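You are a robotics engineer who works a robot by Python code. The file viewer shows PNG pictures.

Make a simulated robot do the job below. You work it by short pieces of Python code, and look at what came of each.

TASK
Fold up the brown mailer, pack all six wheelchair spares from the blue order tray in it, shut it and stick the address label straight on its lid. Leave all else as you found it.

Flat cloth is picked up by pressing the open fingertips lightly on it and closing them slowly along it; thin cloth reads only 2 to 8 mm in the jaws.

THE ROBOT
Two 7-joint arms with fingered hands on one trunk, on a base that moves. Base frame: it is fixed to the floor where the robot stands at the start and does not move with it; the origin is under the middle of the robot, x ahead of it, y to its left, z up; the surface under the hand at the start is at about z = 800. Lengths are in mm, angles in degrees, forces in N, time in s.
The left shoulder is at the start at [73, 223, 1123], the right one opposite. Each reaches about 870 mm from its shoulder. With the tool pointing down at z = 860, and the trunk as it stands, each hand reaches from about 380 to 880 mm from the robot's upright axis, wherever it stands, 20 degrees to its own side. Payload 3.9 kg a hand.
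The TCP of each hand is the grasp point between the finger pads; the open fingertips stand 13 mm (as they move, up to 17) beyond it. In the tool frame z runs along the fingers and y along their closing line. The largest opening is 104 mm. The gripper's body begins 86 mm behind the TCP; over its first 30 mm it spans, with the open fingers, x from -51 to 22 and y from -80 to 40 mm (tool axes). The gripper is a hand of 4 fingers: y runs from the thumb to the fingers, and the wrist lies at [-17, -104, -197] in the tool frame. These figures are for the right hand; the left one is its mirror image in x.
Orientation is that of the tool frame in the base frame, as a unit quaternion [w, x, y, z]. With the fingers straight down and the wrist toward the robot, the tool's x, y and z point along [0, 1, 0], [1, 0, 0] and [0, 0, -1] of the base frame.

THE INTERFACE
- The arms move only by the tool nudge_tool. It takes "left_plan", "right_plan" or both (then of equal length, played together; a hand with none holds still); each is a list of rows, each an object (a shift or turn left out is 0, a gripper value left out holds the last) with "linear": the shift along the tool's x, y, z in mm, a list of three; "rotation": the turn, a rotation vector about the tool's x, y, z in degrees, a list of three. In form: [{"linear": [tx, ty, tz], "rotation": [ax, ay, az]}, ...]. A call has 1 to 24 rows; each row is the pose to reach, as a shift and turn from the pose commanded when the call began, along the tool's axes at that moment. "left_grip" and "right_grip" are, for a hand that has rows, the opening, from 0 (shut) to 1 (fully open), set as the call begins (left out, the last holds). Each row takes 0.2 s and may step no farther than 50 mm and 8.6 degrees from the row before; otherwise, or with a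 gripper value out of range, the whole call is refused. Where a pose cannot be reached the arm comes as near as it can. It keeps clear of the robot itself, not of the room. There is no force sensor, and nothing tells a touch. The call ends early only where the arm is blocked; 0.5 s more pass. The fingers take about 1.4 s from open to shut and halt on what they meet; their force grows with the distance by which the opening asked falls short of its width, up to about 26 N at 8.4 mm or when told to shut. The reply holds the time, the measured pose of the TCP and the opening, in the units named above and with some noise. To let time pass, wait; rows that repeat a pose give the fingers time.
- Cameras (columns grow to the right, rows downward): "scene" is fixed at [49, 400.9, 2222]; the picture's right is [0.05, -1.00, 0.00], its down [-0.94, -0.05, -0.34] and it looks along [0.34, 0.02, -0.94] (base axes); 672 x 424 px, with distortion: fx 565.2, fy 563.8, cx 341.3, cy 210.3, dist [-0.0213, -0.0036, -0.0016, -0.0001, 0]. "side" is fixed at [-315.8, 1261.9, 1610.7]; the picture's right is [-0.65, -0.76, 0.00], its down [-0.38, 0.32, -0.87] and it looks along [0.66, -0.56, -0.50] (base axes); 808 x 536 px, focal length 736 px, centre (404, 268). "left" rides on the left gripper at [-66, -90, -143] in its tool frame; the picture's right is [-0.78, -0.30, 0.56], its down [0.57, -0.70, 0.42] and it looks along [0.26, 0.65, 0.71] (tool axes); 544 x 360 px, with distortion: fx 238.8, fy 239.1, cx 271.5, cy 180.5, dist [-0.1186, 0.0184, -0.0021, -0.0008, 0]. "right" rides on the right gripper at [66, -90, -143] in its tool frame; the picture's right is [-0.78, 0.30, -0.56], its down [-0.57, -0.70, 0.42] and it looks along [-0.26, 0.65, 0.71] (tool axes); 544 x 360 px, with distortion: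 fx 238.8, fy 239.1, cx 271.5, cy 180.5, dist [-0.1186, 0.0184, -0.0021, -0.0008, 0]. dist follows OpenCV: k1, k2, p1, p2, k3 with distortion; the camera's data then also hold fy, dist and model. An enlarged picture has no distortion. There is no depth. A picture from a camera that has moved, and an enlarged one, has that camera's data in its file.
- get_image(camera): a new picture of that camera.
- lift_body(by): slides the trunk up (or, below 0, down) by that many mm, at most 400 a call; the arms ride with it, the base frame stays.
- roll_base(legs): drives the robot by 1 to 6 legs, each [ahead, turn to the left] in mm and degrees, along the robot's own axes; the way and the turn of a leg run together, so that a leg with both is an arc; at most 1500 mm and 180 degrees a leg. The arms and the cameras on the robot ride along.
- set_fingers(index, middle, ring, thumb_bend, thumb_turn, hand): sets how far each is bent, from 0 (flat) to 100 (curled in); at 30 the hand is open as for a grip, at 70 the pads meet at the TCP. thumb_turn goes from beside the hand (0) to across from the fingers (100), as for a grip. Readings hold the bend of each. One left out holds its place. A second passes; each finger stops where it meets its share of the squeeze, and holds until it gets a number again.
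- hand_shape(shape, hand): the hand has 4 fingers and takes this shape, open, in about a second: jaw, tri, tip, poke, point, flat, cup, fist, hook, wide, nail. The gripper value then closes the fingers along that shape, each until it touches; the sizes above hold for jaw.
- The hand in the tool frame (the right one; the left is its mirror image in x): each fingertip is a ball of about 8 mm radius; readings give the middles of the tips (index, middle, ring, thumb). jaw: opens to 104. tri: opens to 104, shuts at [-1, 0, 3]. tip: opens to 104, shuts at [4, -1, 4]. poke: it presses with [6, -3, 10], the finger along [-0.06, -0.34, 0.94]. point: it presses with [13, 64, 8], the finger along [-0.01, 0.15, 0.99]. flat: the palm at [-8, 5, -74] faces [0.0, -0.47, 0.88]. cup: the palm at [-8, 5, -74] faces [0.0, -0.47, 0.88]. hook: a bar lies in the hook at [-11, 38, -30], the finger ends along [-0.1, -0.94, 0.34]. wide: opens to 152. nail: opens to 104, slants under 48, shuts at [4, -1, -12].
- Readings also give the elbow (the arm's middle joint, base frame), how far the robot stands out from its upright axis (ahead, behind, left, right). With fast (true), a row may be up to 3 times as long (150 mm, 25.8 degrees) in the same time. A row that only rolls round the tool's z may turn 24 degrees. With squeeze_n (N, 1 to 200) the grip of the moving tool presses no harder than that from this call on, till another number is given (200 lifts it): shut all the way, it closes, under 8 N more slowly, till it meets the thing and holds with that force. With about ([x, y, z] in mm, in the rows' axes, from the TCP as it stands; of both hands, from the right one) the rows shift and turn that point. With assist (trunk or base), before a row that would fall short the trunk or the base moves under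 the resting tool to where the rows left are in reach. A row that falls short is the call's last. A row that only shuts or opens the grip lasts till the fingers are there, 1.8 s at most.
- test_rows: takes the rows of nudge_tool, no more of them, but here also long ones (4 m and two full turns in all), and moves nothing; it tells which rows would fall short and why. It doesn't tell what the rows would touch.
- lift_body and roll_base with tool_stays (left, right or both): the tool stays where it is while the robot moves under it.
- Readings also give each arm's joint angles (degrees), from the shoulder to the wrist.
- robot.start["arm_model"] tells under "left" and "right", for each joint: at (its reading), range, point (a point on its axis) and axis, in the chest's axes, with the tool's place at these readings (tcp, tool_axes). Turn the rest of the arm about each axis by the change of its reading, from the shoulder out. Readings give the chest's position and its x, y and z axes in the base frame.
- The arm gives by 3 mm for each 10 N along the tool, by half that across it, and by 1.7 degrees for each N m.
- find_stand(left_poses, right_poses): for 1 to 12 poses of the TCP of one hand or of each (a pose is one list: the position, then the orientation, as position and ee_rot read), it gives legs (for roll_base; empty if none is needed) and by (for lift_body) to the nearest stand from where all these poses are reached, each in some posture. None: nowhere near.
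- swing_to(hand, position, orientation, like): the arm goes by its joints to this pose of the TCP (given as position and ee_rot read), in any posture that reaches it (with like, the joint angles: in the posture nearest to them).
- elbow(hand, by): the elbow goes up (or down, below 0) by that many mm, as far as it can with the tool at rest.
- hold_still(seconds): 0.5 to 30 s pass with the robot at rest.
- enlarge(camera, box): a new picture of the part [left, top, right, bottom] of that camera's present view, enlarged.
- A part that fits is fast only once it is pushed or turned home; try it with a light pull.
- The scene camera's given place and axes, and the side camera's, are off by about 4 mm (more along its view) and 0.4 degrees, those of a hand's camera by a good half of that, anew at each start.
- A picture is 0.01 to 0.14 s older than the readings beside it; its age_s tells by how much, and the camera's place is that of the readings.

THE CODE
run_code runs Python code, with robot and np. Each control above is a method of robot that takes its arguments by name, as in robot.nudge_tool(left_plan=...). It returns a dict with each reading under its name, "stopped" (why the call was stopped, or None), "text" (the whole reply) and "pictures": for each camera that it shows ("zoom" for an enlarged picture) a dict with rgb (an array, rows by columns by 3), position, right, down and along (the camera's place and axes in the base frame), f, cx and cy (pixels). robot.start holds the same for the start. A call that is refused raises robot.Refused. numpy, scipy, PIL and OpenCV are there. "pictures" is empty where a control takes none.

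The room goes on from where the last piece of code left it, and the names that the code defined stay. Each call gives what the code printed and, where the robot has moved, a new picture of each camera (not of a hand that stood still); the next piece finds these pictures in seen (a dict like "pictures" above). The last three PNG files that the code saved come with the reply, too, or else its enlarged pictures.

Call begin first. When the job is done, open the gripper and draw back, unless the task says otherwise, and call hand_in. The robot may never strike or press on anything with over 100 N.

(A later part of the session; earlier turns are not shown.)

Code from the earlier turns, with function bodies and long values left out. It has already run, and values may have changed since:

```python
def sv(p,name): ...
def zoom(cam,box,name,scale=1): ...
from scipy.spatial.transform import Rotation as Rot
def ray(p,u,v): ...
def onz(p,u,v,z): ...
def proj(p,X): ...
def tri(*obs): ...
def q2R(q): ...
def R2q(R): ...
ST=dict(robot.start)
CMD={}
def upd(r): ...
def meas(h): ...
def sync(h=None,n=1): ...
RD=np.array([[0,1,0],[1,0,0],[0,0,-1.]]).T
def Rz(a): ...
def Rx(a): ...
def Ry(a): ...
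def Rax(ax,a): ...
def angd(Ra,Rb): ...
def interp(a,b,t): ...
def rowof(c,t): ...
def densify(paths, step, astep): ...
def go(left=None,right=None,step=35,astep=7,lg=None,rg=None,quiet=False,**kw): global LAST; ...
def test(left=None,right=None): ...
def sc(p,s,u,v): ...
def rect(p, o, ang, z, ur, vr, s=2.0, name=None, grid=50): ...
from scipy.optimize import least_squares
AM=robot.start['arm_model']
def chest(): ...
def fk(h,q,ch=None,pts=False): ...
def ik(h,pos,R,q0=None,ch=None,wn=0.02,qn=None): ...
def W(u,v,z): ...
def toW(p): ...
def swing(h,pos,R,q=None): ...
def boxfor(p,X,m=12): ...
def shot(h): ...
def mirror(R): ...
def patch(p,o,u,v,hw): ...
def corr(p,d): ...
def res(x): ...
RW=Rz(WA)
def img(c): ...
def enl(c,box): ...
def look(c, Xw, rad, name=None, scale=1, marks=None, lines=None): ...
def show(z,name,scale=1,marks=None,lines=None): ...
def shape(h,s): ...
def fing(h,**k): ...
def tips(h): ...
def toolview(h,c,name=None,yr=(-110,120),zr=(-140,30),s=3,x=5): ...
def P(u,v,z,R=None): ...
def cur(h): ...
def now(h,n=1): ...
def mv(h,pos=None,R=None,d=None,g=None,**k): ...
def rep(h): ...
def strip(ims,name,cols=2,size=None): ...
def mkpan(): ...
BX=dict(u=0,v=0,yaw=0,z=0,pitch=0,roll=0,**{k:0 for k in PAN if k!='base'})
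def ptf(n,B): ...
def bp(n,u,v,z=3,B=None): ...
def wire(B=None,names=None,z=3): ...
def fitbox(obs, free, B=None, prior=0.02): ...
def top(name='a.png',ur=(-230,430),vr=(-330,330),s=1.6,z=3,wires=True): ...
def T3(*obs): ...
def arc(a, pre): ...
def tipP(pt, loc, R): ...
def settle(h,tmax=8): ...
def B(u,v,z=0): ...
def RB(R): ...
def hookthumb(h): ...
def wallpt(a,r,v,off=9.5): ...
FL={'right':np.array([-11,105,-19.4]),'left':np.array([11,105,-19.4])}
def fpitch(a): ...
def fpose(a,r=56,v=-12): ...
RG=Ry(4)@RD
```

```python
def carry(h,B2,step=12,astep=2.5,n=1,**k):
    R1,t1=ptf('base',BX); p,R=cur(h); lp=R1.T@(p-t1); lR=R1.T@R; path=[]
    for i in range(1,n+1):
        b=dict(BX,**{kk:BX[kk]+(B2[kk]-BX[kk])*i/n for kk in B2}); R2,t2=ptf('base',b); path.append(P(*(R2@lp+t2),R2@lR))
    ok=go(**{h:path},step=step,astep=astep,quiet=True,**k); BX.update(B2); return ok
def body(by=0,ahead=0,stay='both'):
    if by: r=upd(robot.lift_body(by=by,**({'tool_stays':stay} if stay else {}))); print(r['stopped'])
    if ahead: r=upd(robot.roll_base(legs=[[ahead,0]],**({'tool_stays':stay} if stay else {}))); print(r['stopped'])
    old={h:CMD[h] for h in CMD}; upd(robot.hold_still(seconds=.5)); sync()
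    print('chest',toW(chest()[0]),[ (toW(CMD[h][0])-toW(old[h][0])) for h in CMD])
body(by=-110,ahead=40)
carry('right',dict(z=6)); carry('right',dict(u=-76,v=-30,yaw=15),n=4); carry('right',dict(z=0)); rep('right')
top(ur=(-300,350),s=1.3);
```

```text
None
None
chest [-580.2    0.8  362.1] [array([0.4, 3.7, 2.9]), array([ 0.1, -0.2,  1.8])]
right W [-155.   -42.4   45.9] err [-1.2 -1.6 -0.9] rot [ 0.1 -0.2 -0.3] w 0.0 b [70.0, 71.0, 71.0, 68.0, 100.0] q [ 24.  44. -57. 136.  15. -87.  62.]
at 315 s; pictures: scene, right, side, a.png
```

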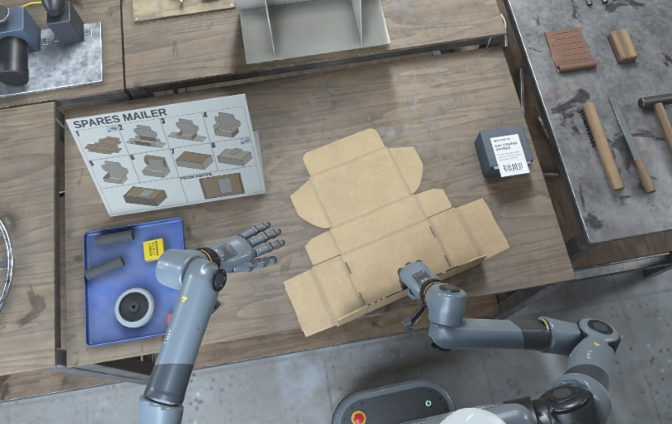

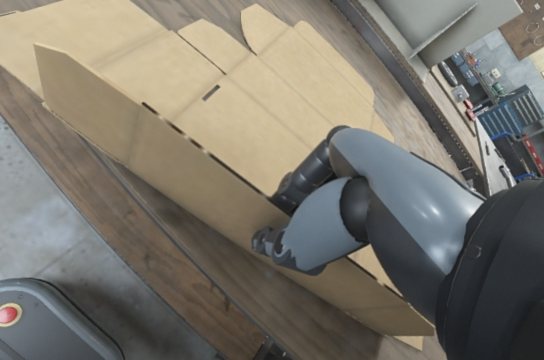

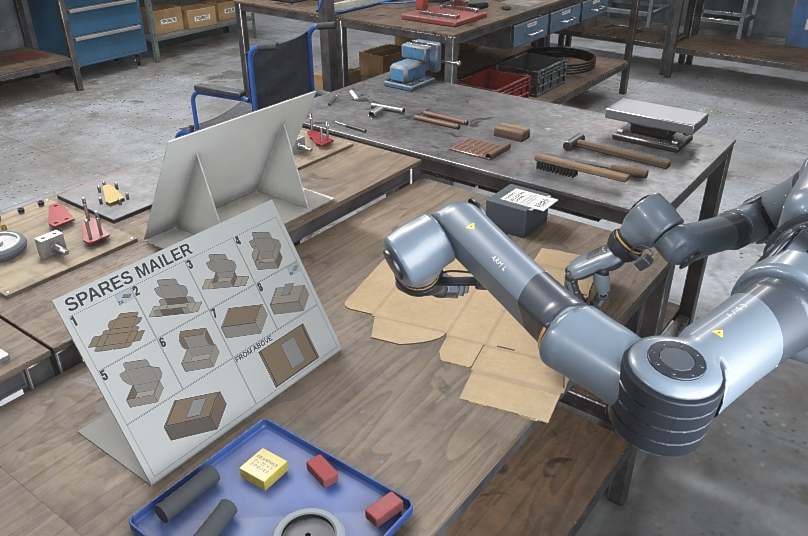

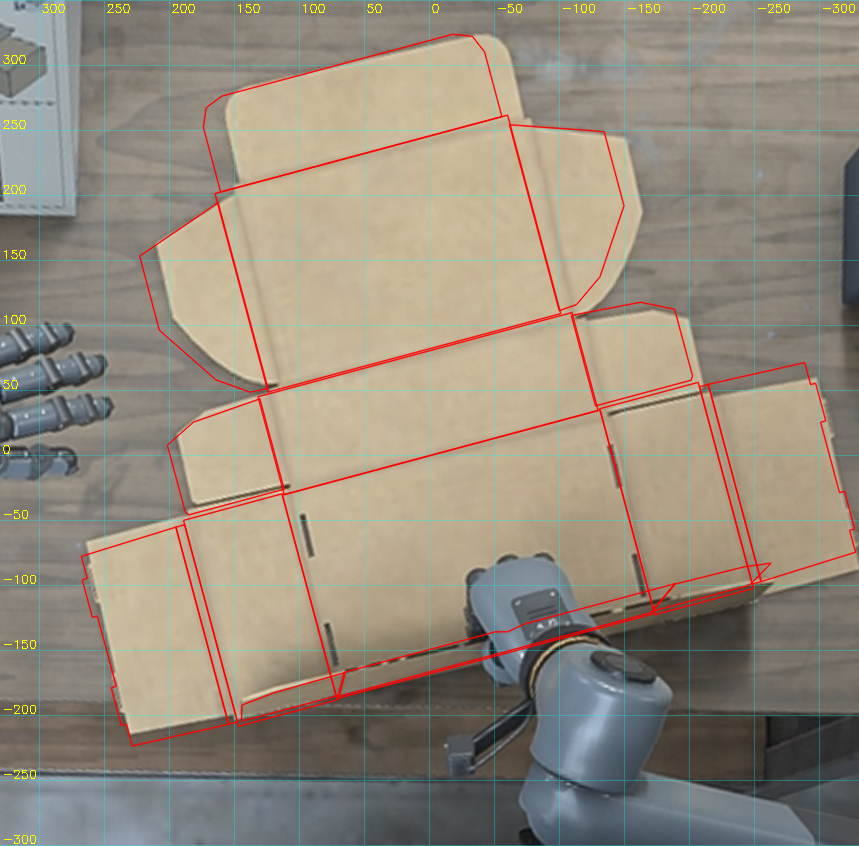

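```python
BX.update(yaw=13.1,u=-76,v=-35.5,F=90)
FLAT0=dict(BX)
RL=Rz(-90)@Ry(-14)@RD
def lpose(v,z=10,u=212): return tipP(bp('base',u,v,z,FLAT0),FL['left'],Rz(FLAT0['yaw'])@RL)
print(test(left=[lpose(215,60),lpose(215),lpose(120)])['text'])
a=15; du=389.5*(1-np.cos(np.radians(a)))
carry('right',dict(pitch=a,z=389.5*np.sin(np.radians(a)),u=BX['u']+du*np.cos(np.radians(13)),v=BX['v']+du*np.sin(np.radians(13))),n=4); rep('right')
go(left=[lpose(225,70),lpose(225,12)],quiet=True); rep('left'); print(tips('left'))
z1=look('left',B(160,150,0),120,'a.png',1.8,lines=wire())
```

```text
every row is in reach
left fingertips at the last pose, as now bent (base frame): [[535.0, 471.0, 811.0], [564.0, 472.0, 809.0], [585.0, 493.0, 811.0], [493.0, 498.0, 823.0]]
right W [-126.6  -34.   165.4] err [-0.1  0.4 -0.5] rot [ 0.1 -0.  -0.2] w 0.0 b [70.0, 71.0, 71.0, 68.0, 100.0] q [  47.   41.  -43.  130.   55. -107.   63.]
left W [ 46.2 322.8 -34. ] err [-0.5 -1.  -1.8] rot [-0.2  0.1  0. ] w 96.1 b [0.0, 0.0, 0.0, 70.0, 1.0] q [ 45.  42. -27.  43. 105. -79. -90.]
[[ 50.9 235.9  13.3]
 [ 79.2 229.6  10. ]
 [104.5 244.6  11.6]
 [ 15.9 271.2  24.3]]
at 320 s; pictures: scene, right, left, side, a.png
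```

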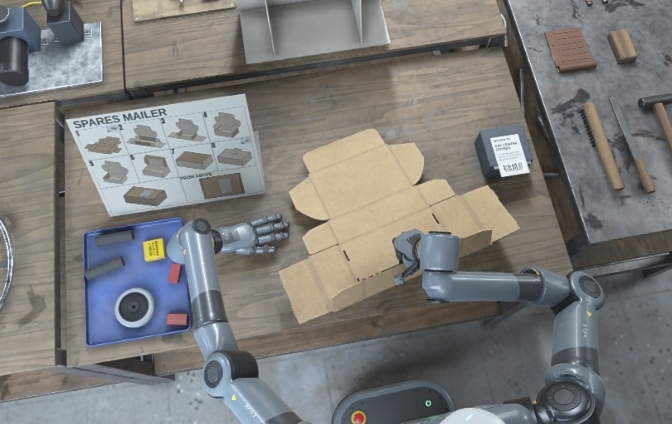

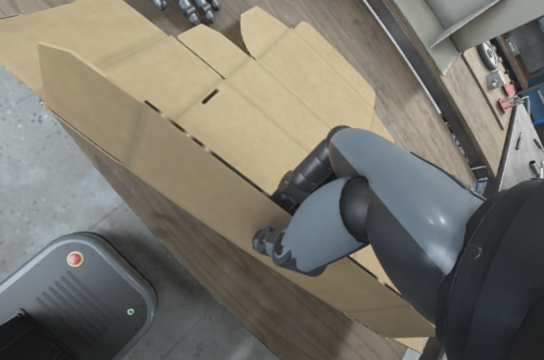

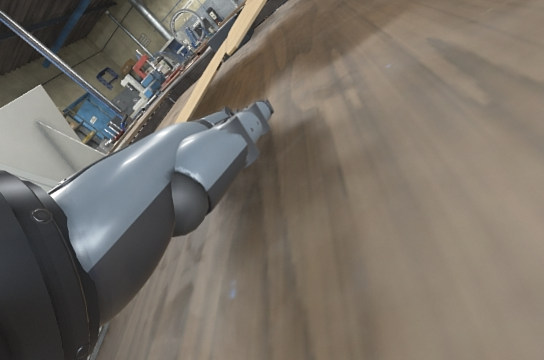

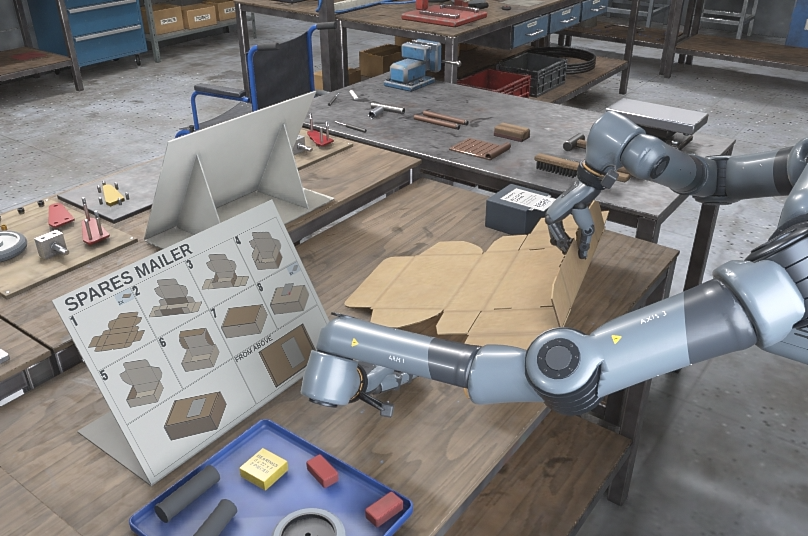

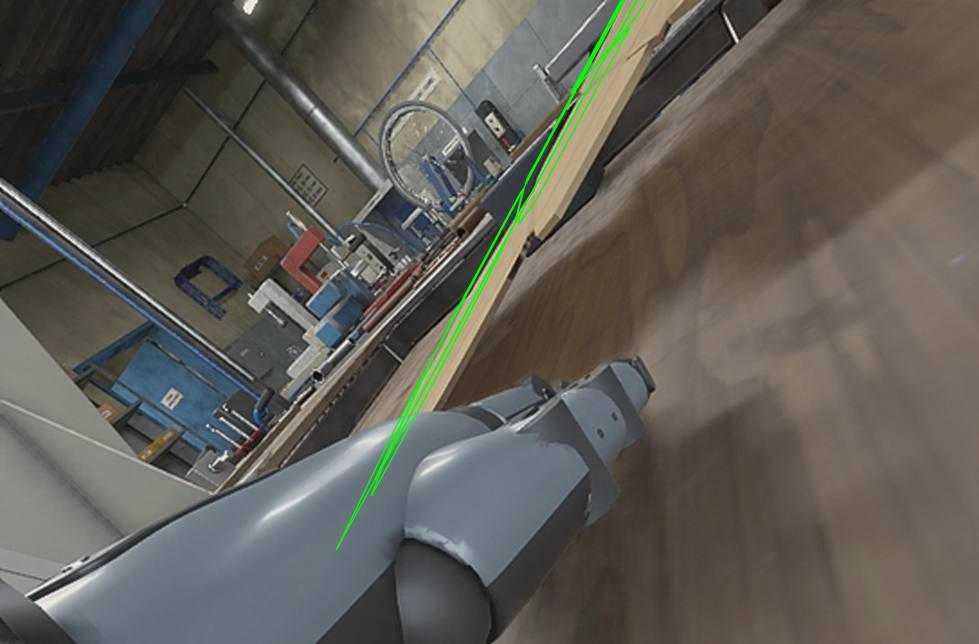

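```python
go(left=lpose(122,11),step=12,quiet=True); rep('left')
carry('right',dict(pitch=-3,z=4.5,u=FLAT0['u'],v=FLAT0['v']),n=5); rep('right')
mv('right',g=0.5,squeeze_n=200); settle('right')
mv('right',d=(0,0,70)); mv('right',g=1.0)
top(ur=(-300,350),s=1.3);
```

```text
left W [ 67.8 221.9 -33.5] err [-2.3 -1.6 -0.3] rot [-0.   0.2 -0. ] w 96.1 b [0.0, 0.0, 0.0, 70.0, 1.0] q [ 45.  38. -32.  54. 103. -70. -79.]
right W [-155.5  -41.3   48.6] err [ 0.6 -0.1  1.4] rot [-0.3 -0.3 -0.1] w 0.0 b [70.0, 72.0, 72.0, 68.0, 100.0] q [ 29.  50. -64. 138.  13. -83.  69.]
at 336 s; pictures: scene, right, left, side, a.png
```

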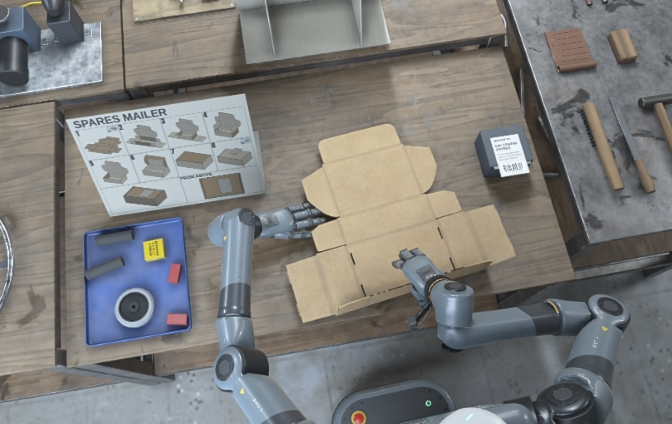

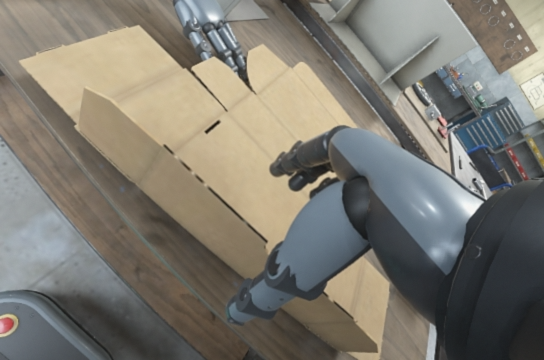

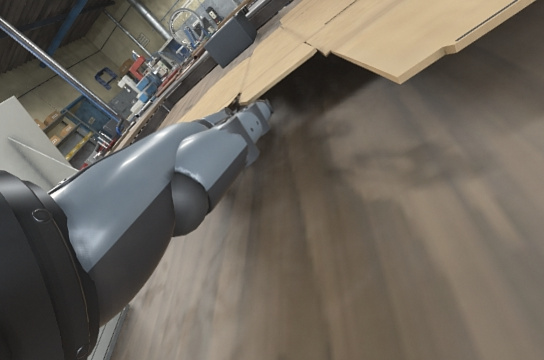

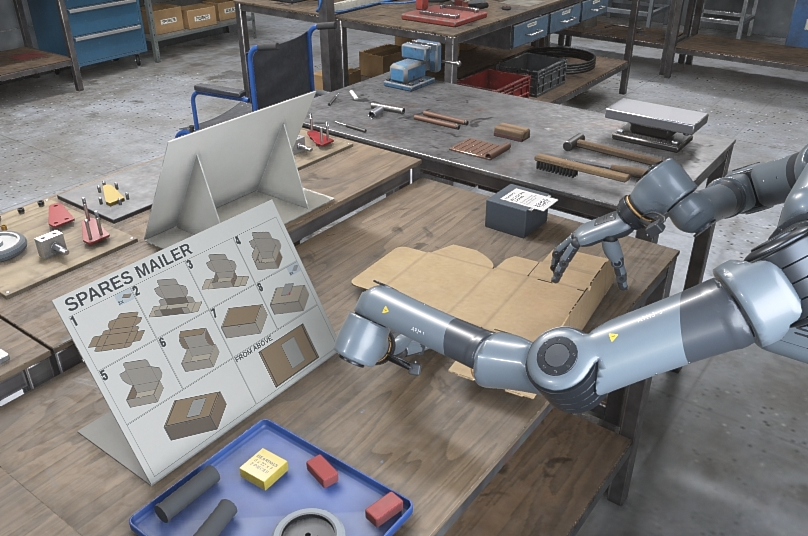

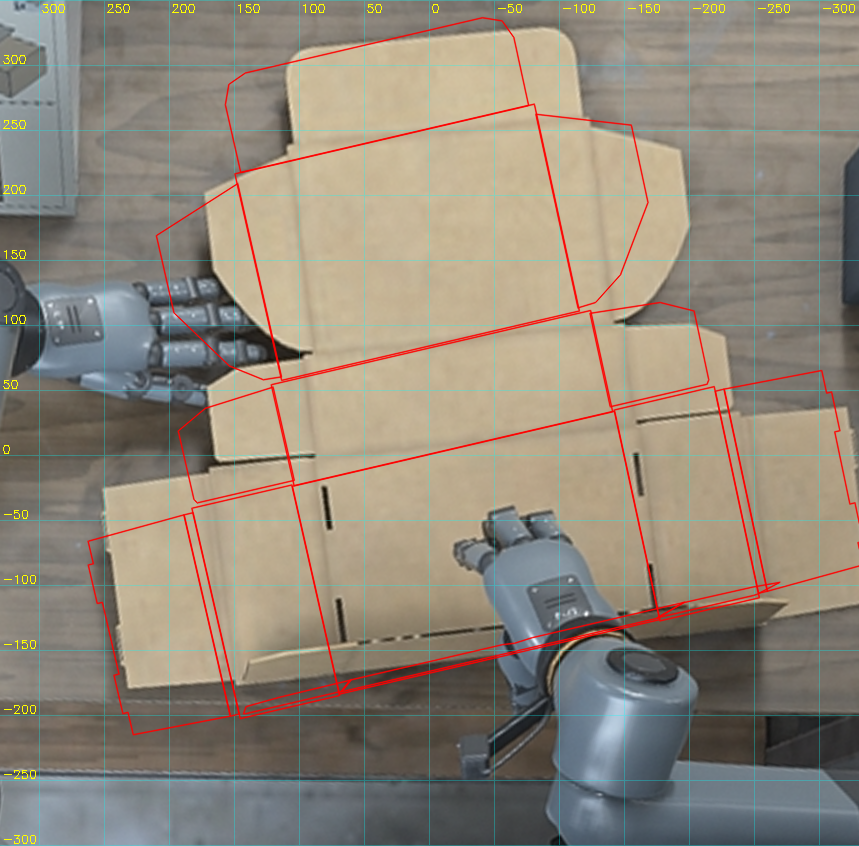

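```python
z1=look('scene',(20,0,10),220,'a.png',1.7)
z2=enl('right',[0,0,380,260]); show(z2,'b.png',2)
z3=enl('left',[170,0,420,170]); show(z3,'c.png',1.8)
print(tips('left'))
```

```text
[[ 72.4 135.1  13.6]
 [100.7 129.8   9.1]
 [125.  146.9   8.5]
 [ 37.5 170.5  24.7]]
at 339 s; pictures: a.png, b.png, c.png
```

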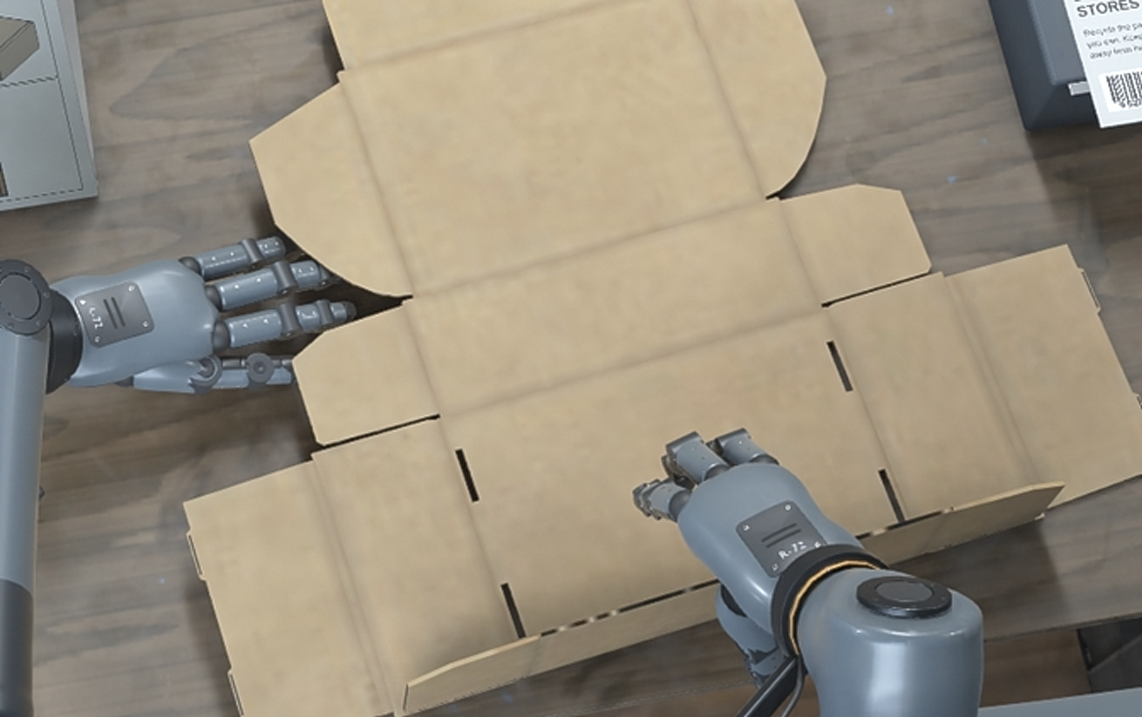

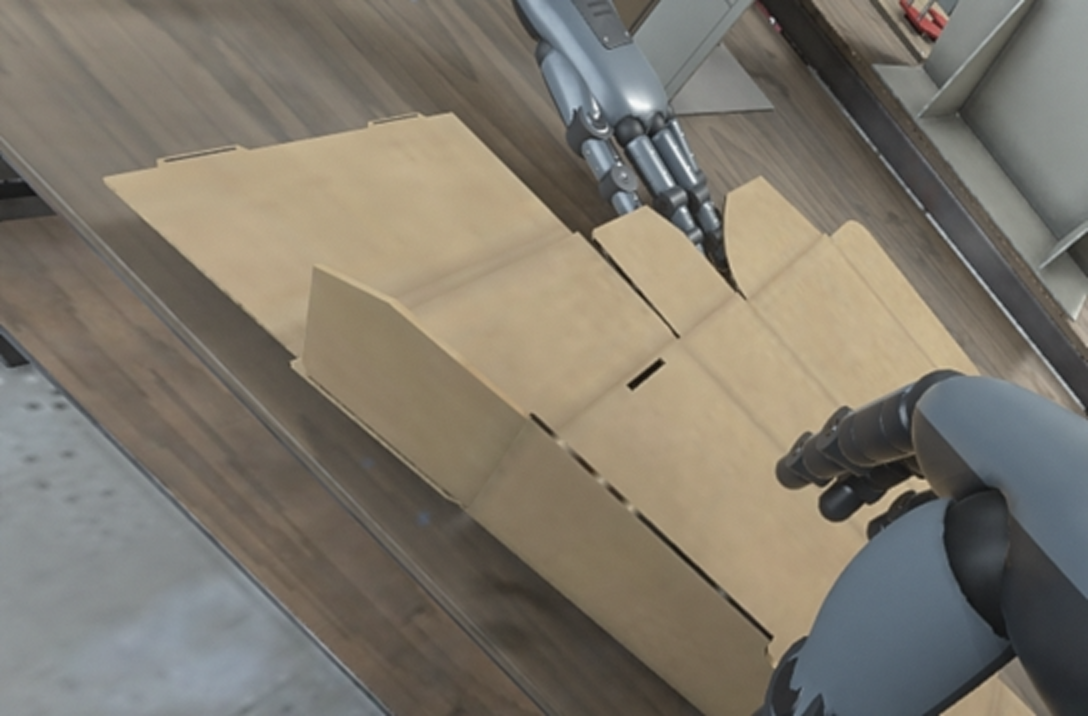

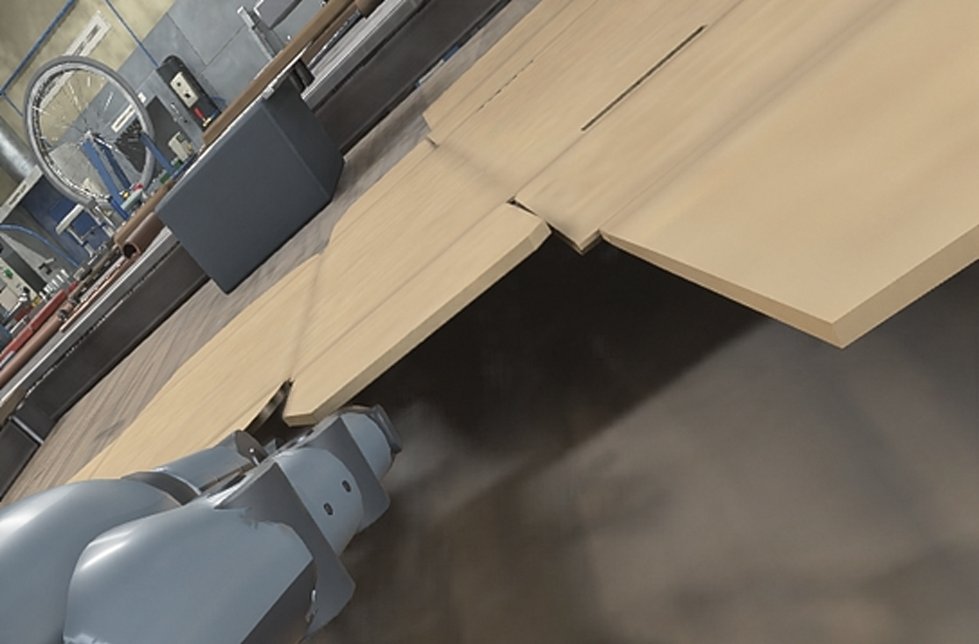

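```python
b=fitbox([(z1,1.7,468,475,'base',43.3,121.5,3),(z1,1.7,513,610,'base',-43.3,121.5,3),(z1,1.7,840,366,'base',43.3,-121.5,3),(z1,1.7,891,496,'base',-43.3,-121.5,3),
 (z1,1.7,412,297,'base',162,117,3),(z1,1.7,766,198,'base',162,-117,3),(z1,1.7,250,142,'base',287,185,3),(z1,1.7,185,503,'base',75.5,288,3),(z1,1.7,1067,245,'base',75.5,-288,3),
 (z2,2,646,374,'base',43.3,121.5,3),(z2,2,762,177,'base',287,185,3),(z2,2,452,113,'base',75.5,288,3),(z2,2,105,178,'base',-75.5,288,3),(z2,2,531,414,'F',-158.5,125,3),
 (z3,1.8,836,320,'base',75.5,288,3),(z3,1.8,287,415,'base',141,202,3)],['u','v','z','yaw','pitch','roll','F'])
BX.update(b)
for uv in [(160,120),(190,120),(190,155),(220,120),(220,180),(250,185),(141,202)]: print(uv,B(*uv,0))
```

```text
{'u': -74.8, 'v': -46.0, 'z': 14.9, 'yaw': 6.9, 'pitch': -0.8, 'roll': 3.8, 'F': 94.5} res [-0.8  0.3 -0.4  1.3  0.7 -0.3  1.1  0.3  0.9 -1.7  0.5 -1.5 -0.3  0.5 -1.4  0.1 -0.5  1.7  0.9 -1.9 -1.2 -1.2  1.  -1.3  1.5  1.  -0.7 -1.1 -1.2 -2.7  6.
  1.4]
(160, 120) [69.6 92.  24.9]
(190, 120) [99.4 95.6 25.3]
(190, 155) [ 95.2 130.2  27.6]
(220, 120) [129.2  99.2  25.7]
(220, 180) [122.  158.6  29.7]
(250, 185) [151.2 167.1  30.4]
(141, 202) [ 40.9 170.9  30.1]
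at 339 s; pictures: none, as the robot has not moved
```

```python
FLAT0=dict(BX,z=0,pitch=0,roll=0)
def B0(u,v,z=0): return bp('base',u,v,z,FLAT0)
R0=Rz(FLAT0['yaw'])
mv('right',B0(5,-245,125),R0@Ry(-1)@RD); mv('right',B0(5,-245,30)); mv('right',B0(5,-245,11),step=5); rep('right')
RL=Rz(-90)@Ry(-23)@RD
print(toW(CMD['left'][0])+cur('left')[1]@FL['left'], B0(224,98,11))
pth=[lpose(140,11.5,205),lpose(125,11.5,218),lpose(98,12,224)]
print(test(left=pth)['text'])
go(left=pth,step=6,astep=2,quiet=True); rep('left'); print(tips('left'))
z1=look('scene',(20,0,10),220,'a.png',1.7,lines=wire())
```

```text
right W [ -40.2 -287.3   13.7] err [0.4 1.4 2.7] rot [-0.  -0.5 -0.2] w 93.8 b [31.0, 30.0, 30.0, 36.0, 98.0] q [  3.  61. -24. 119.  32. -56.  40.]
[102.8 131.4  11. ] [135.9  78.1  11. ]
left hand would fall short: row 1, 2, 3 (row 1: the arm is stretched; short by 13.0 mm and 4.0 degrees; the last pose is in reach with the trunk moved by -100.0 mm; with assist the robot looks for a place from which the rows are in reach)
left fingertips at the last pose, as now bent (base frame): [[578.0, 432.0, 812.0], [608.0, 430.0, 812.0], [629.0, 449.0, 808.0], [539.0, 465.0, 817.0]]
left W [ 79.9 210.8 -41. ] err [-34.4  45.7   5.9] rot [3.5 0.6 2.5] w 96.1 b [0.0, 1.0, 3.0, 70.0, 1.0] q [ 59.  27. -30.  20. 106. -79. -98.]
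[[ 77.5 127.8  13.5]
 [106.5 122.8   7.2]
 [131.9 137.1   6.9]
 [ 45.3 166.8  21. ]]
at 348 s; pictures: scene, right, left, side, a.png
```

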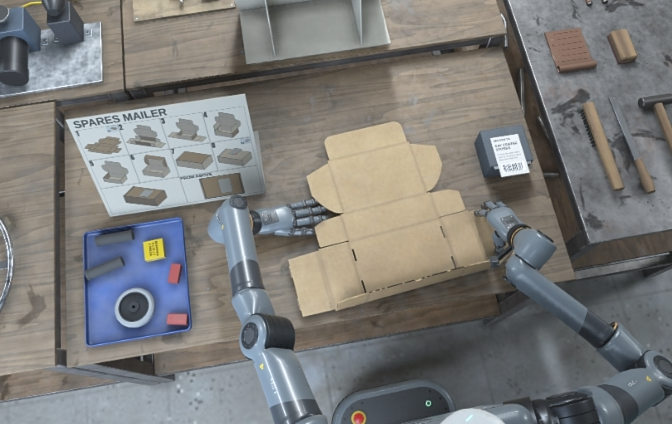

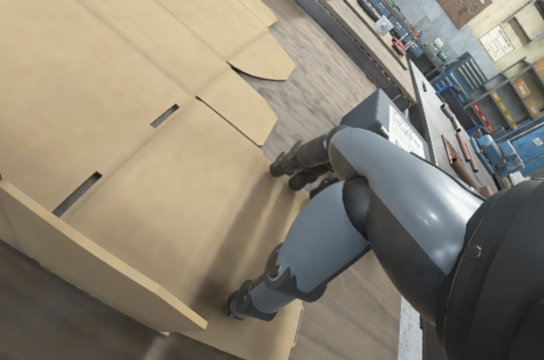

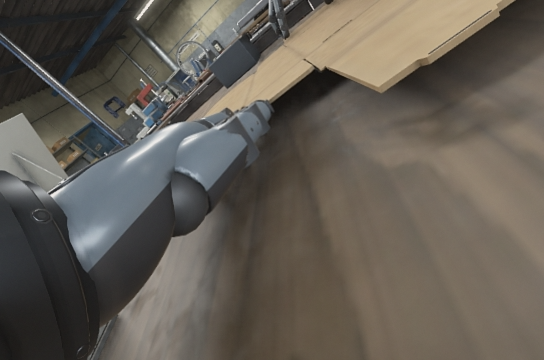

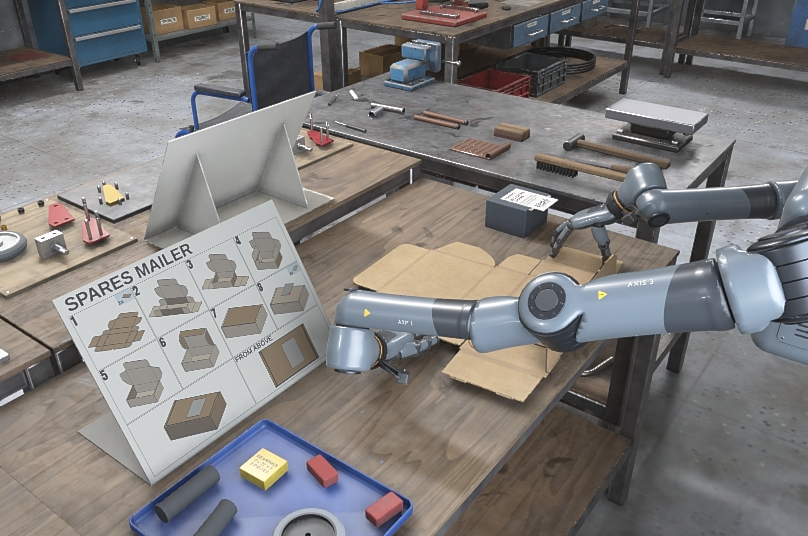

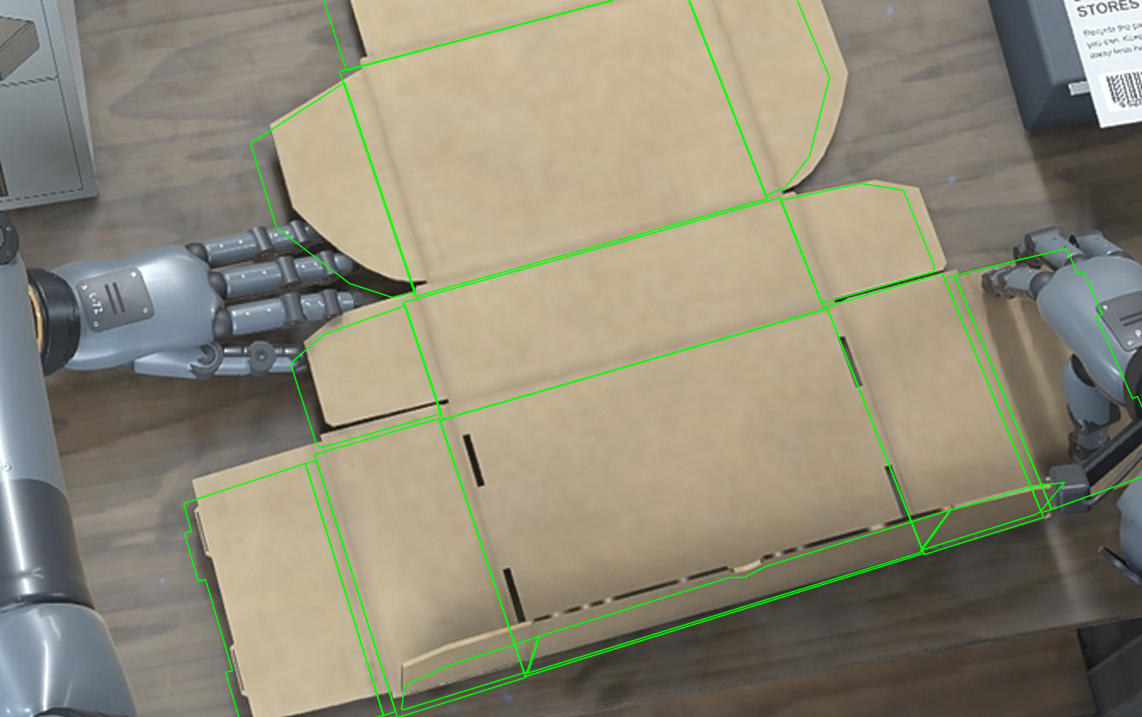

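```python
_go=go
def go(left=None,right=None,check=True,**k):
    if check:
        a={h:([p] if isinstance(p,tuple) else list(p)) for h,p in(('left',left),('right',right)) if p is not None}
        for h in a:
            L=[];R=CMD[h][1]
            for t in a[h]:
                R=t[1] if t[1] is not None else R; L.append((t[0],R))
            a[h]=L if len(L)<=24 else [L[i] for i in np.linspace(0,len(L)-1,24).round().astype(int)]
        t=test(**a)['text']
        if 'fall short' in t or 'every row' not in t: raise RuntimeError(t.split('\n')[0])
    ok=_go(left=left,right=right,**k)
    if 'short' in LAST['text']:
        print('SHORT',[l for l in LAST['text'].split('\n') if 'short' in l]); 
        for h,p in(('left',left),('right',right)):
            if p is not None: sync(h)
        raise RuntimeError('fell short')
    return ok
print([l for l in LAST['text'].split('\n') if 'short' in l or 'reach' in l])
sync('left'); cr=CMD['right']
body(by=-40); body(ahead=75); rep('left'); rep('right'); print(tips('left'),tips('right'))
z1=look('scene',(20,0,10),220,'a.png',1.7)
```

```text
['left hand out of reach, approached as far as the arm can: row 4 (row 4: the arm is stretched; short by 3.0 mm and 1.0 degrees)']
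None
chest [-580.7    0.   344.2] [array([-0.2,  1.8, -1.8]), array([ 1.8, -0.3,  1.9])]
None
chest [-580.     0.8  343.8] [array([1.8, 0.8, 0.1]), array([0.4, 0.2, 0.3])]
left W [ 81.6 213.4 -42.7] err [0. 0. 0.] rot [0. 0. 0.] w 96.3 b [1.0, 0.0, 0.0, 70.0, 1.0] q [  68.   23.  -33.    3.  109.  -82. -105.]
right W [ -38.4 -288.7   13.2] err [0. 0. 0.] rot [0. 0. 0.] w 89.3 b [31.0, 30.0, 30.0, 40.0, 97.0] q [  3.  64. -23. 121.  34. -58.  40.]
[[ 79.3 129.9  11.1]
 [107.9 122.7  11. ]
 [134.1 137.6   9.6]
 [ 47.2 169.1  19.2]] [[  19.  -269.7   12. ]
 [  22.8 -293.3   10.6]
 [  25.8 -316.6   13.7]
 [ -92.8 -293.8   11.2]]
at 355 s; pictures: scene, side, a.png
```

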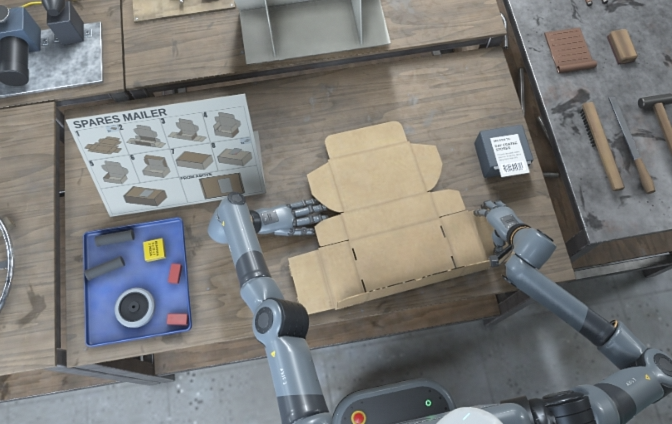

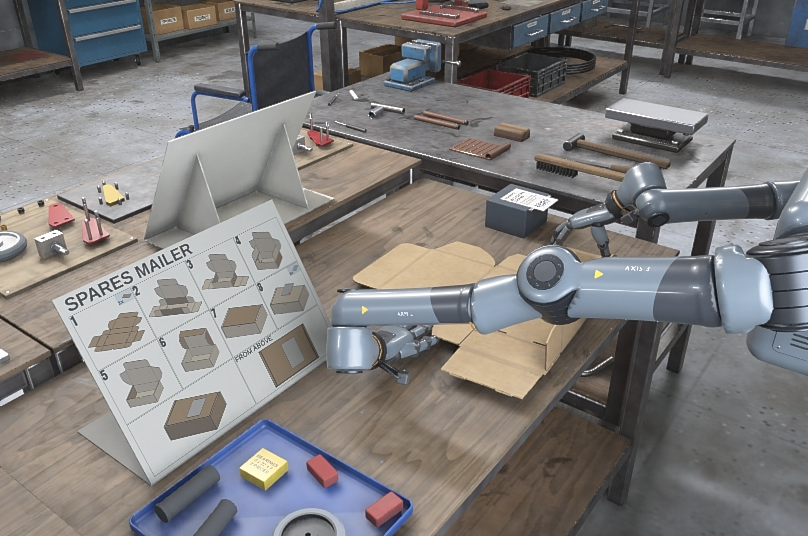

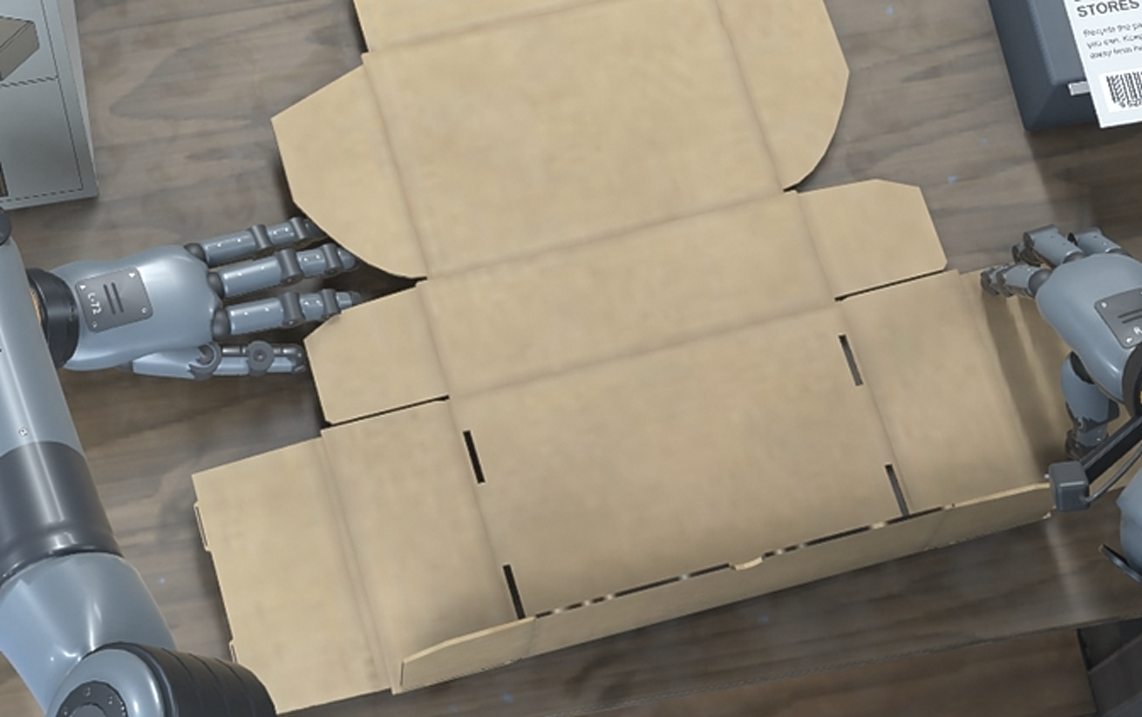

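```python
def about(h,loc,Rw,**k):
    p,R=cur(h); c=p+R@np.array(loc,float); return go(**{h:tipP(c,loc,Rw@R)},quiet=True,**k)
about('left',[-42,56,-46],Rz(8),astep=2); rep('left')
r=upd(robot.roll_base(legs=[[75,0]],tool_stays='both')); print([l for l in r['text'].split('\n') if not l.startswith(('left_','right_'))]); sync()
rep('left'); rep('right'); print(toW(chest()[0]))
```

```text
left W [ 74.3 214.4 -42.7] err [-0.8 -3.5  0. ] rot [ 0.1 -0.3 -0.2] w 96.3 b [0.0, 0.0, 2.0, 70.0, 1.0] q [  75.    4.  110.   37.  -30.  -91. -113.]
['t: 364.1', 'trunk travel left (down, up): [-596.0, 344.0]', 'robot x, y, heading: [4.9, 210.0, 15.0]', 'stands out: [652.0, 243.0, 420.0, 568.0]', 'chest position: [5.2, 209.0, 1142.2]', 'chest axes: [[0.9667, 0.2557, 0.0], [-0.2557, 0.9667, 0.0001], [0.0001, -0.0001, 1.0]]']
left W [ 74.2 215.8 -42.6] err [0. 0. 0.] rot [0. 0. 0.] w 0.1 b [0.0, 0.0, 1.0, 70.0, 1.0] q [  80.  -10.  115.   67.  -32. -103. -124.]
right W [ -36.  -287.1   14.2] err [0. 0. 0.] rot [0. 0. 0.] w 93.4 b [31.0, 30.0, 30.0, 36.0, 98.0] q [-15.  68. -14. 134.  29. -55.  44.]
[-502.5    1.8  342.2]
at 364 s; pictures: scene, right, left, side
```

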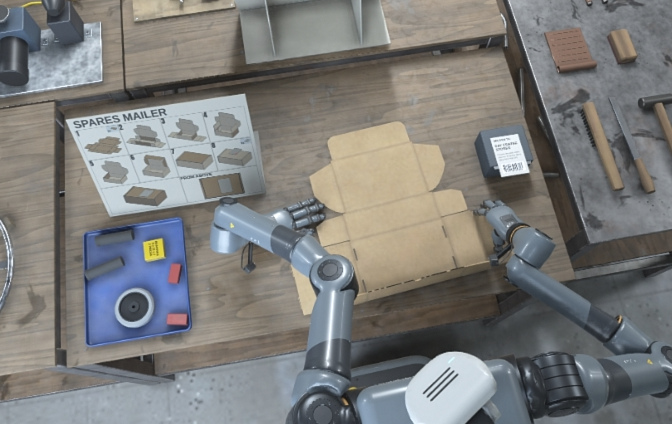

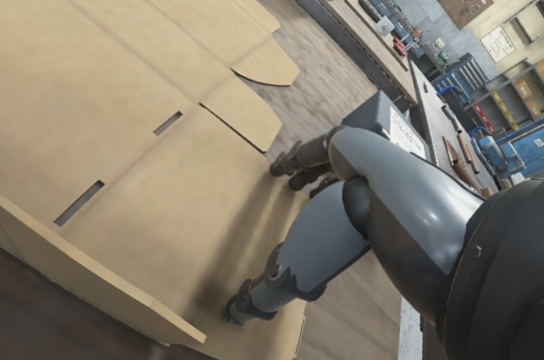

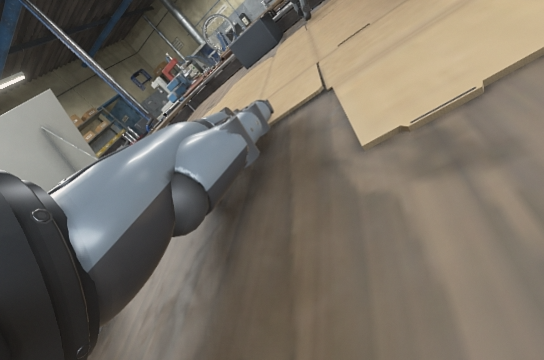

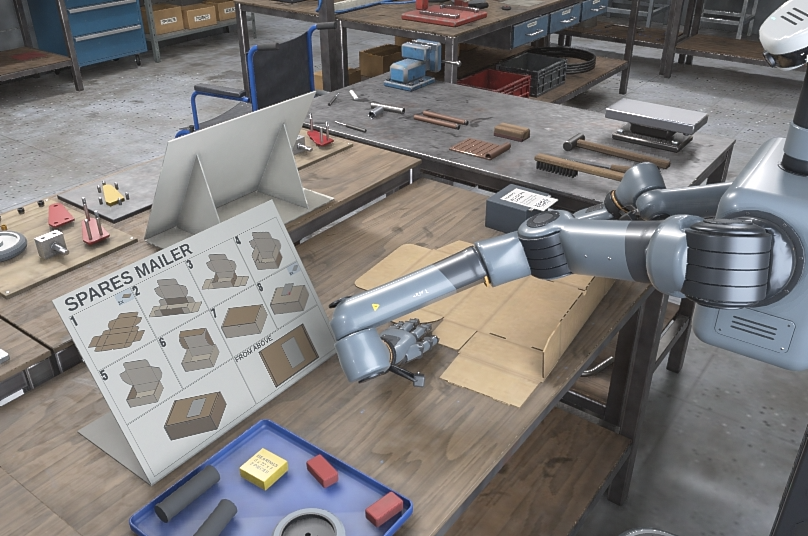

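```python
mv('left',d=(-5,25,12),step=10); mv('left',d=(-40,0,170)); mv('right',d=(0,0,120))
body(by=90,stay=None)
shape('left','jaw')
Pn_=W(-40,290,270); Rn=RW@Rz(-50)@RD
q,e,a=ik('left',Pn_,Rn,[20,60,-20,110,70,-70,0]); print(q,e,a)
swing('left',Pn_,Rn,q)
BX.update(z=0,pitch=0,roll=0,yaw=4,u=-62,v=-52)
zt=top(ur=(-300,380),s=1.3);
```

```text
None
chest [-502.5    1.8  431.5] [array([ 0.9, -4.1, 87.9]), array([-0.7,  2.1, 88.6])]
[  5.9  62.9  11.5 130.1  87.  -83.9 -12.1] 0.00653234403682904 0.0018139164020841288
Traceback (most recent call last):
  File "code53", line 7, in <module>
    swing('left',Pn_,Rn,q)
    ~~~~~^^^^^^^^^^^^^^^^^
  File "code15", line 6, in swing
    r=upd(robot.swing_to(**a));
          ~~~~~~~~~~~~~~^^^^^
Refused: it found no way there; nothing moved
at 374 s; pictures: scene, right, left, side
```

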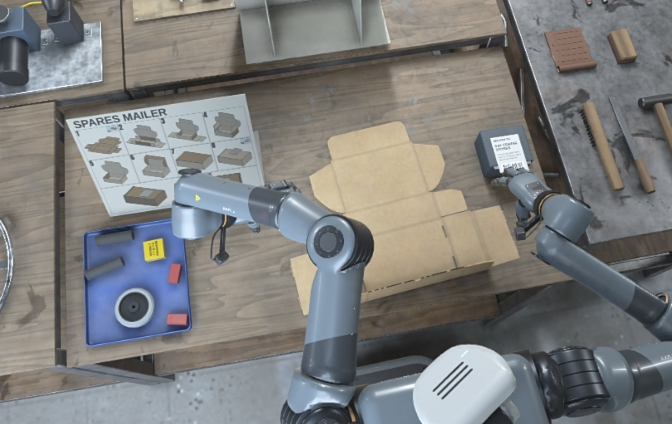

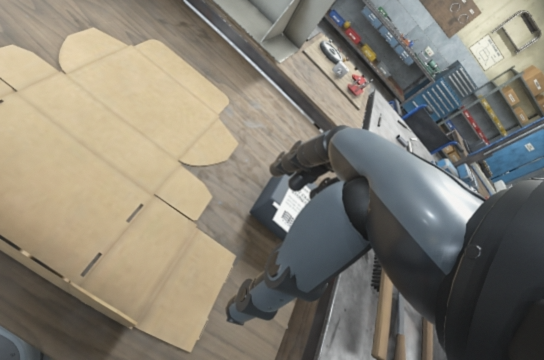

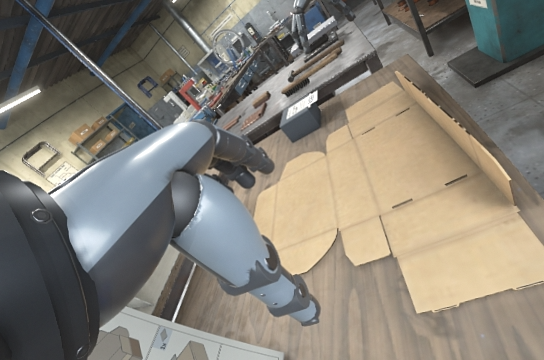

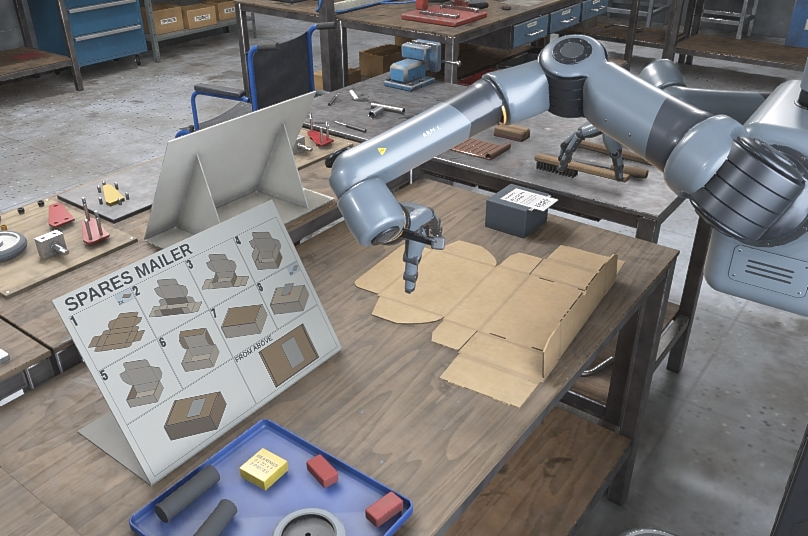

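```python
rep('left'); q0=np.array(ST['left_joint angles'])
for t in np.linspace(0,1,7):
    qq=q0+(q-q0)*t; p,R,pts=fk('left',qq,pts=True); print(qq.round(),'tcp',toW(p).round(),'wrist',toW(pts[5]).round(),'elb',toW(pts[3]).round())
# self-motion at a fixed, safe pose
pp=W(20,230,260); Rr=RW@Rz(-55)@Ry(-15)@RD; qq=q0.copy(); chain=[]
for q3 in np.linspace(q0[2],-10,9):
    rg=np.array(AM['left']['range'])
    def f(x):
        p,Rt=fk('left',x); return np.r_[p-pp,np.degrees(Rot.from_matrix(Rr.T@Rt).as_rotvec())*3,(x[2]-q3)]
    s_=least_squares(f,np.clip(qq,rg[:,0]+2,rg[:,1]-2),bounds=(rg[:,0]+1,rg[:,1]-1)); qq=s_.x; chain.append(qq); print(qq.round(),round(s_.cost,1),toW(fk('left',qq,pts=True)[2][3]).round())
```

```text
left W [ 30.  236.8 227.3] err [-0.1  0.   0. ] rot [ 0.1  0.2 -0.1] w 94.1 b [31.0, 29.0, 28.0, 35.0, 92.0] q [ 114.   -1.  137.   88.  -66. -108. -132.]
[ 114.   -1.  137.   88.  -66. -108. -132.] tcp [ 30. 237. 227.] wrist [ -3. 398. 378.] elb [-151.  128.  529.]
[  96.   10.  116.   95.  -41. -104. -112.] tcp [ 20. 455. 219.] wrist [-119.  541.  370.] elb [-127.  210.  466.]
[  78.   20.   95.  102.  -15. -100.  -92.] tcp [-59. 655. 304.] wrist [-240.  620.  430.] elb [-139.  290.  401.]
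[ 60.  31.  74. 109.  10. -96. -72.] tcp [-114.  724.  474.] wrist [-303.  624.  538.] elb [-181.  360.  346.]
[ 42.  42.  53. 116.  36. -92. -52.] tcp [-58. 629. 587.] wrist [-267.  562.  628.] elb [-245.  416.  310.]
[ 24.  52.  32. 123.  61. -88. -32.] tcp [ 27. 449. 498.] wrist [-164.  467.  613.] elb [-319.  458.  297.]
[  6.  63.  11. 130.  87. -84. -12.] tcp [-40. 290. 270.] wrist [-94. 381. 467.] elb [-392.  486.  309.]
[ 125.   -9.  137.  104.  -63.  -99. -121.] 0.0 [-185.   79.  561.]
[ 111.  -21.  118.  107.  -48. -111. -113.] 0.0 [-182.   51.  484.]
[ 107.  -22.  113.  106.  -44. -114. -109.] 93.8 [-180.   52.  466.]
[ 106.  -22.  111.  105.  -44. -114. -108.] 483.3 [-179.   54.  461.]
[ 104.  -22.  109.  104.  -44. -114. -106.] 1174.2 [-177.   56.  456.]
[ 102.  -22.  107.  103.  -43. -114. -104.] 2161.5 [-176.   58.  449.]
[ 100.  -22.  104.  101.  -42. -114. -102.] 3437.3 [-174.   61.  441.]
[  97.  -22.  100.   99.  -40. -114.  -99.] 4987.5 [-172.   65.  430.]
[ 15.  80. -10. 124. 102. -49. -21.] 0.0 [-374.  508.  389.]
at 374 s; pictures: none, as the robot has not moved
```

```python
for t in (0.25,0.5,0.75,1.0):
    qq=q0+(q-q0)*t; p,R=fk('left',qq); swing('left',p,R,qq)
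BX.update(z=0,pitch=0,roll=0,yaw=4,u=-62,v=-52)
zt=top(ur=(-300,380),s=1.3);
```

```text
left swing None [-14.6 565.1 246.1] [ 0.  0. -1.] 0.2 [  86.1   14.6  104.6   99.1  -27.1 -102.4 -100.8]
left swing None [-113.3  724.5  476.1] [-0.2  0.4  0.6] 0.2 [  95.8   32.    88.6  103.4  -19.6  -94.1 -103.3]
left swing None [ -7.2 542.5 572.7] [-0.9  0.4  0.7] 0.3 [ 100.1   11.    72.4  109.9  -20.4 -108.5 -104.8]
left swing None [-40.3 289.4 271.1] [-0.   0.4 -0.2] 0.4 [  5.8  62.4  11.7 130.4  86.8 -84.1 -11.7]
at 385 s; pictures: scene, left, side, a.png
```

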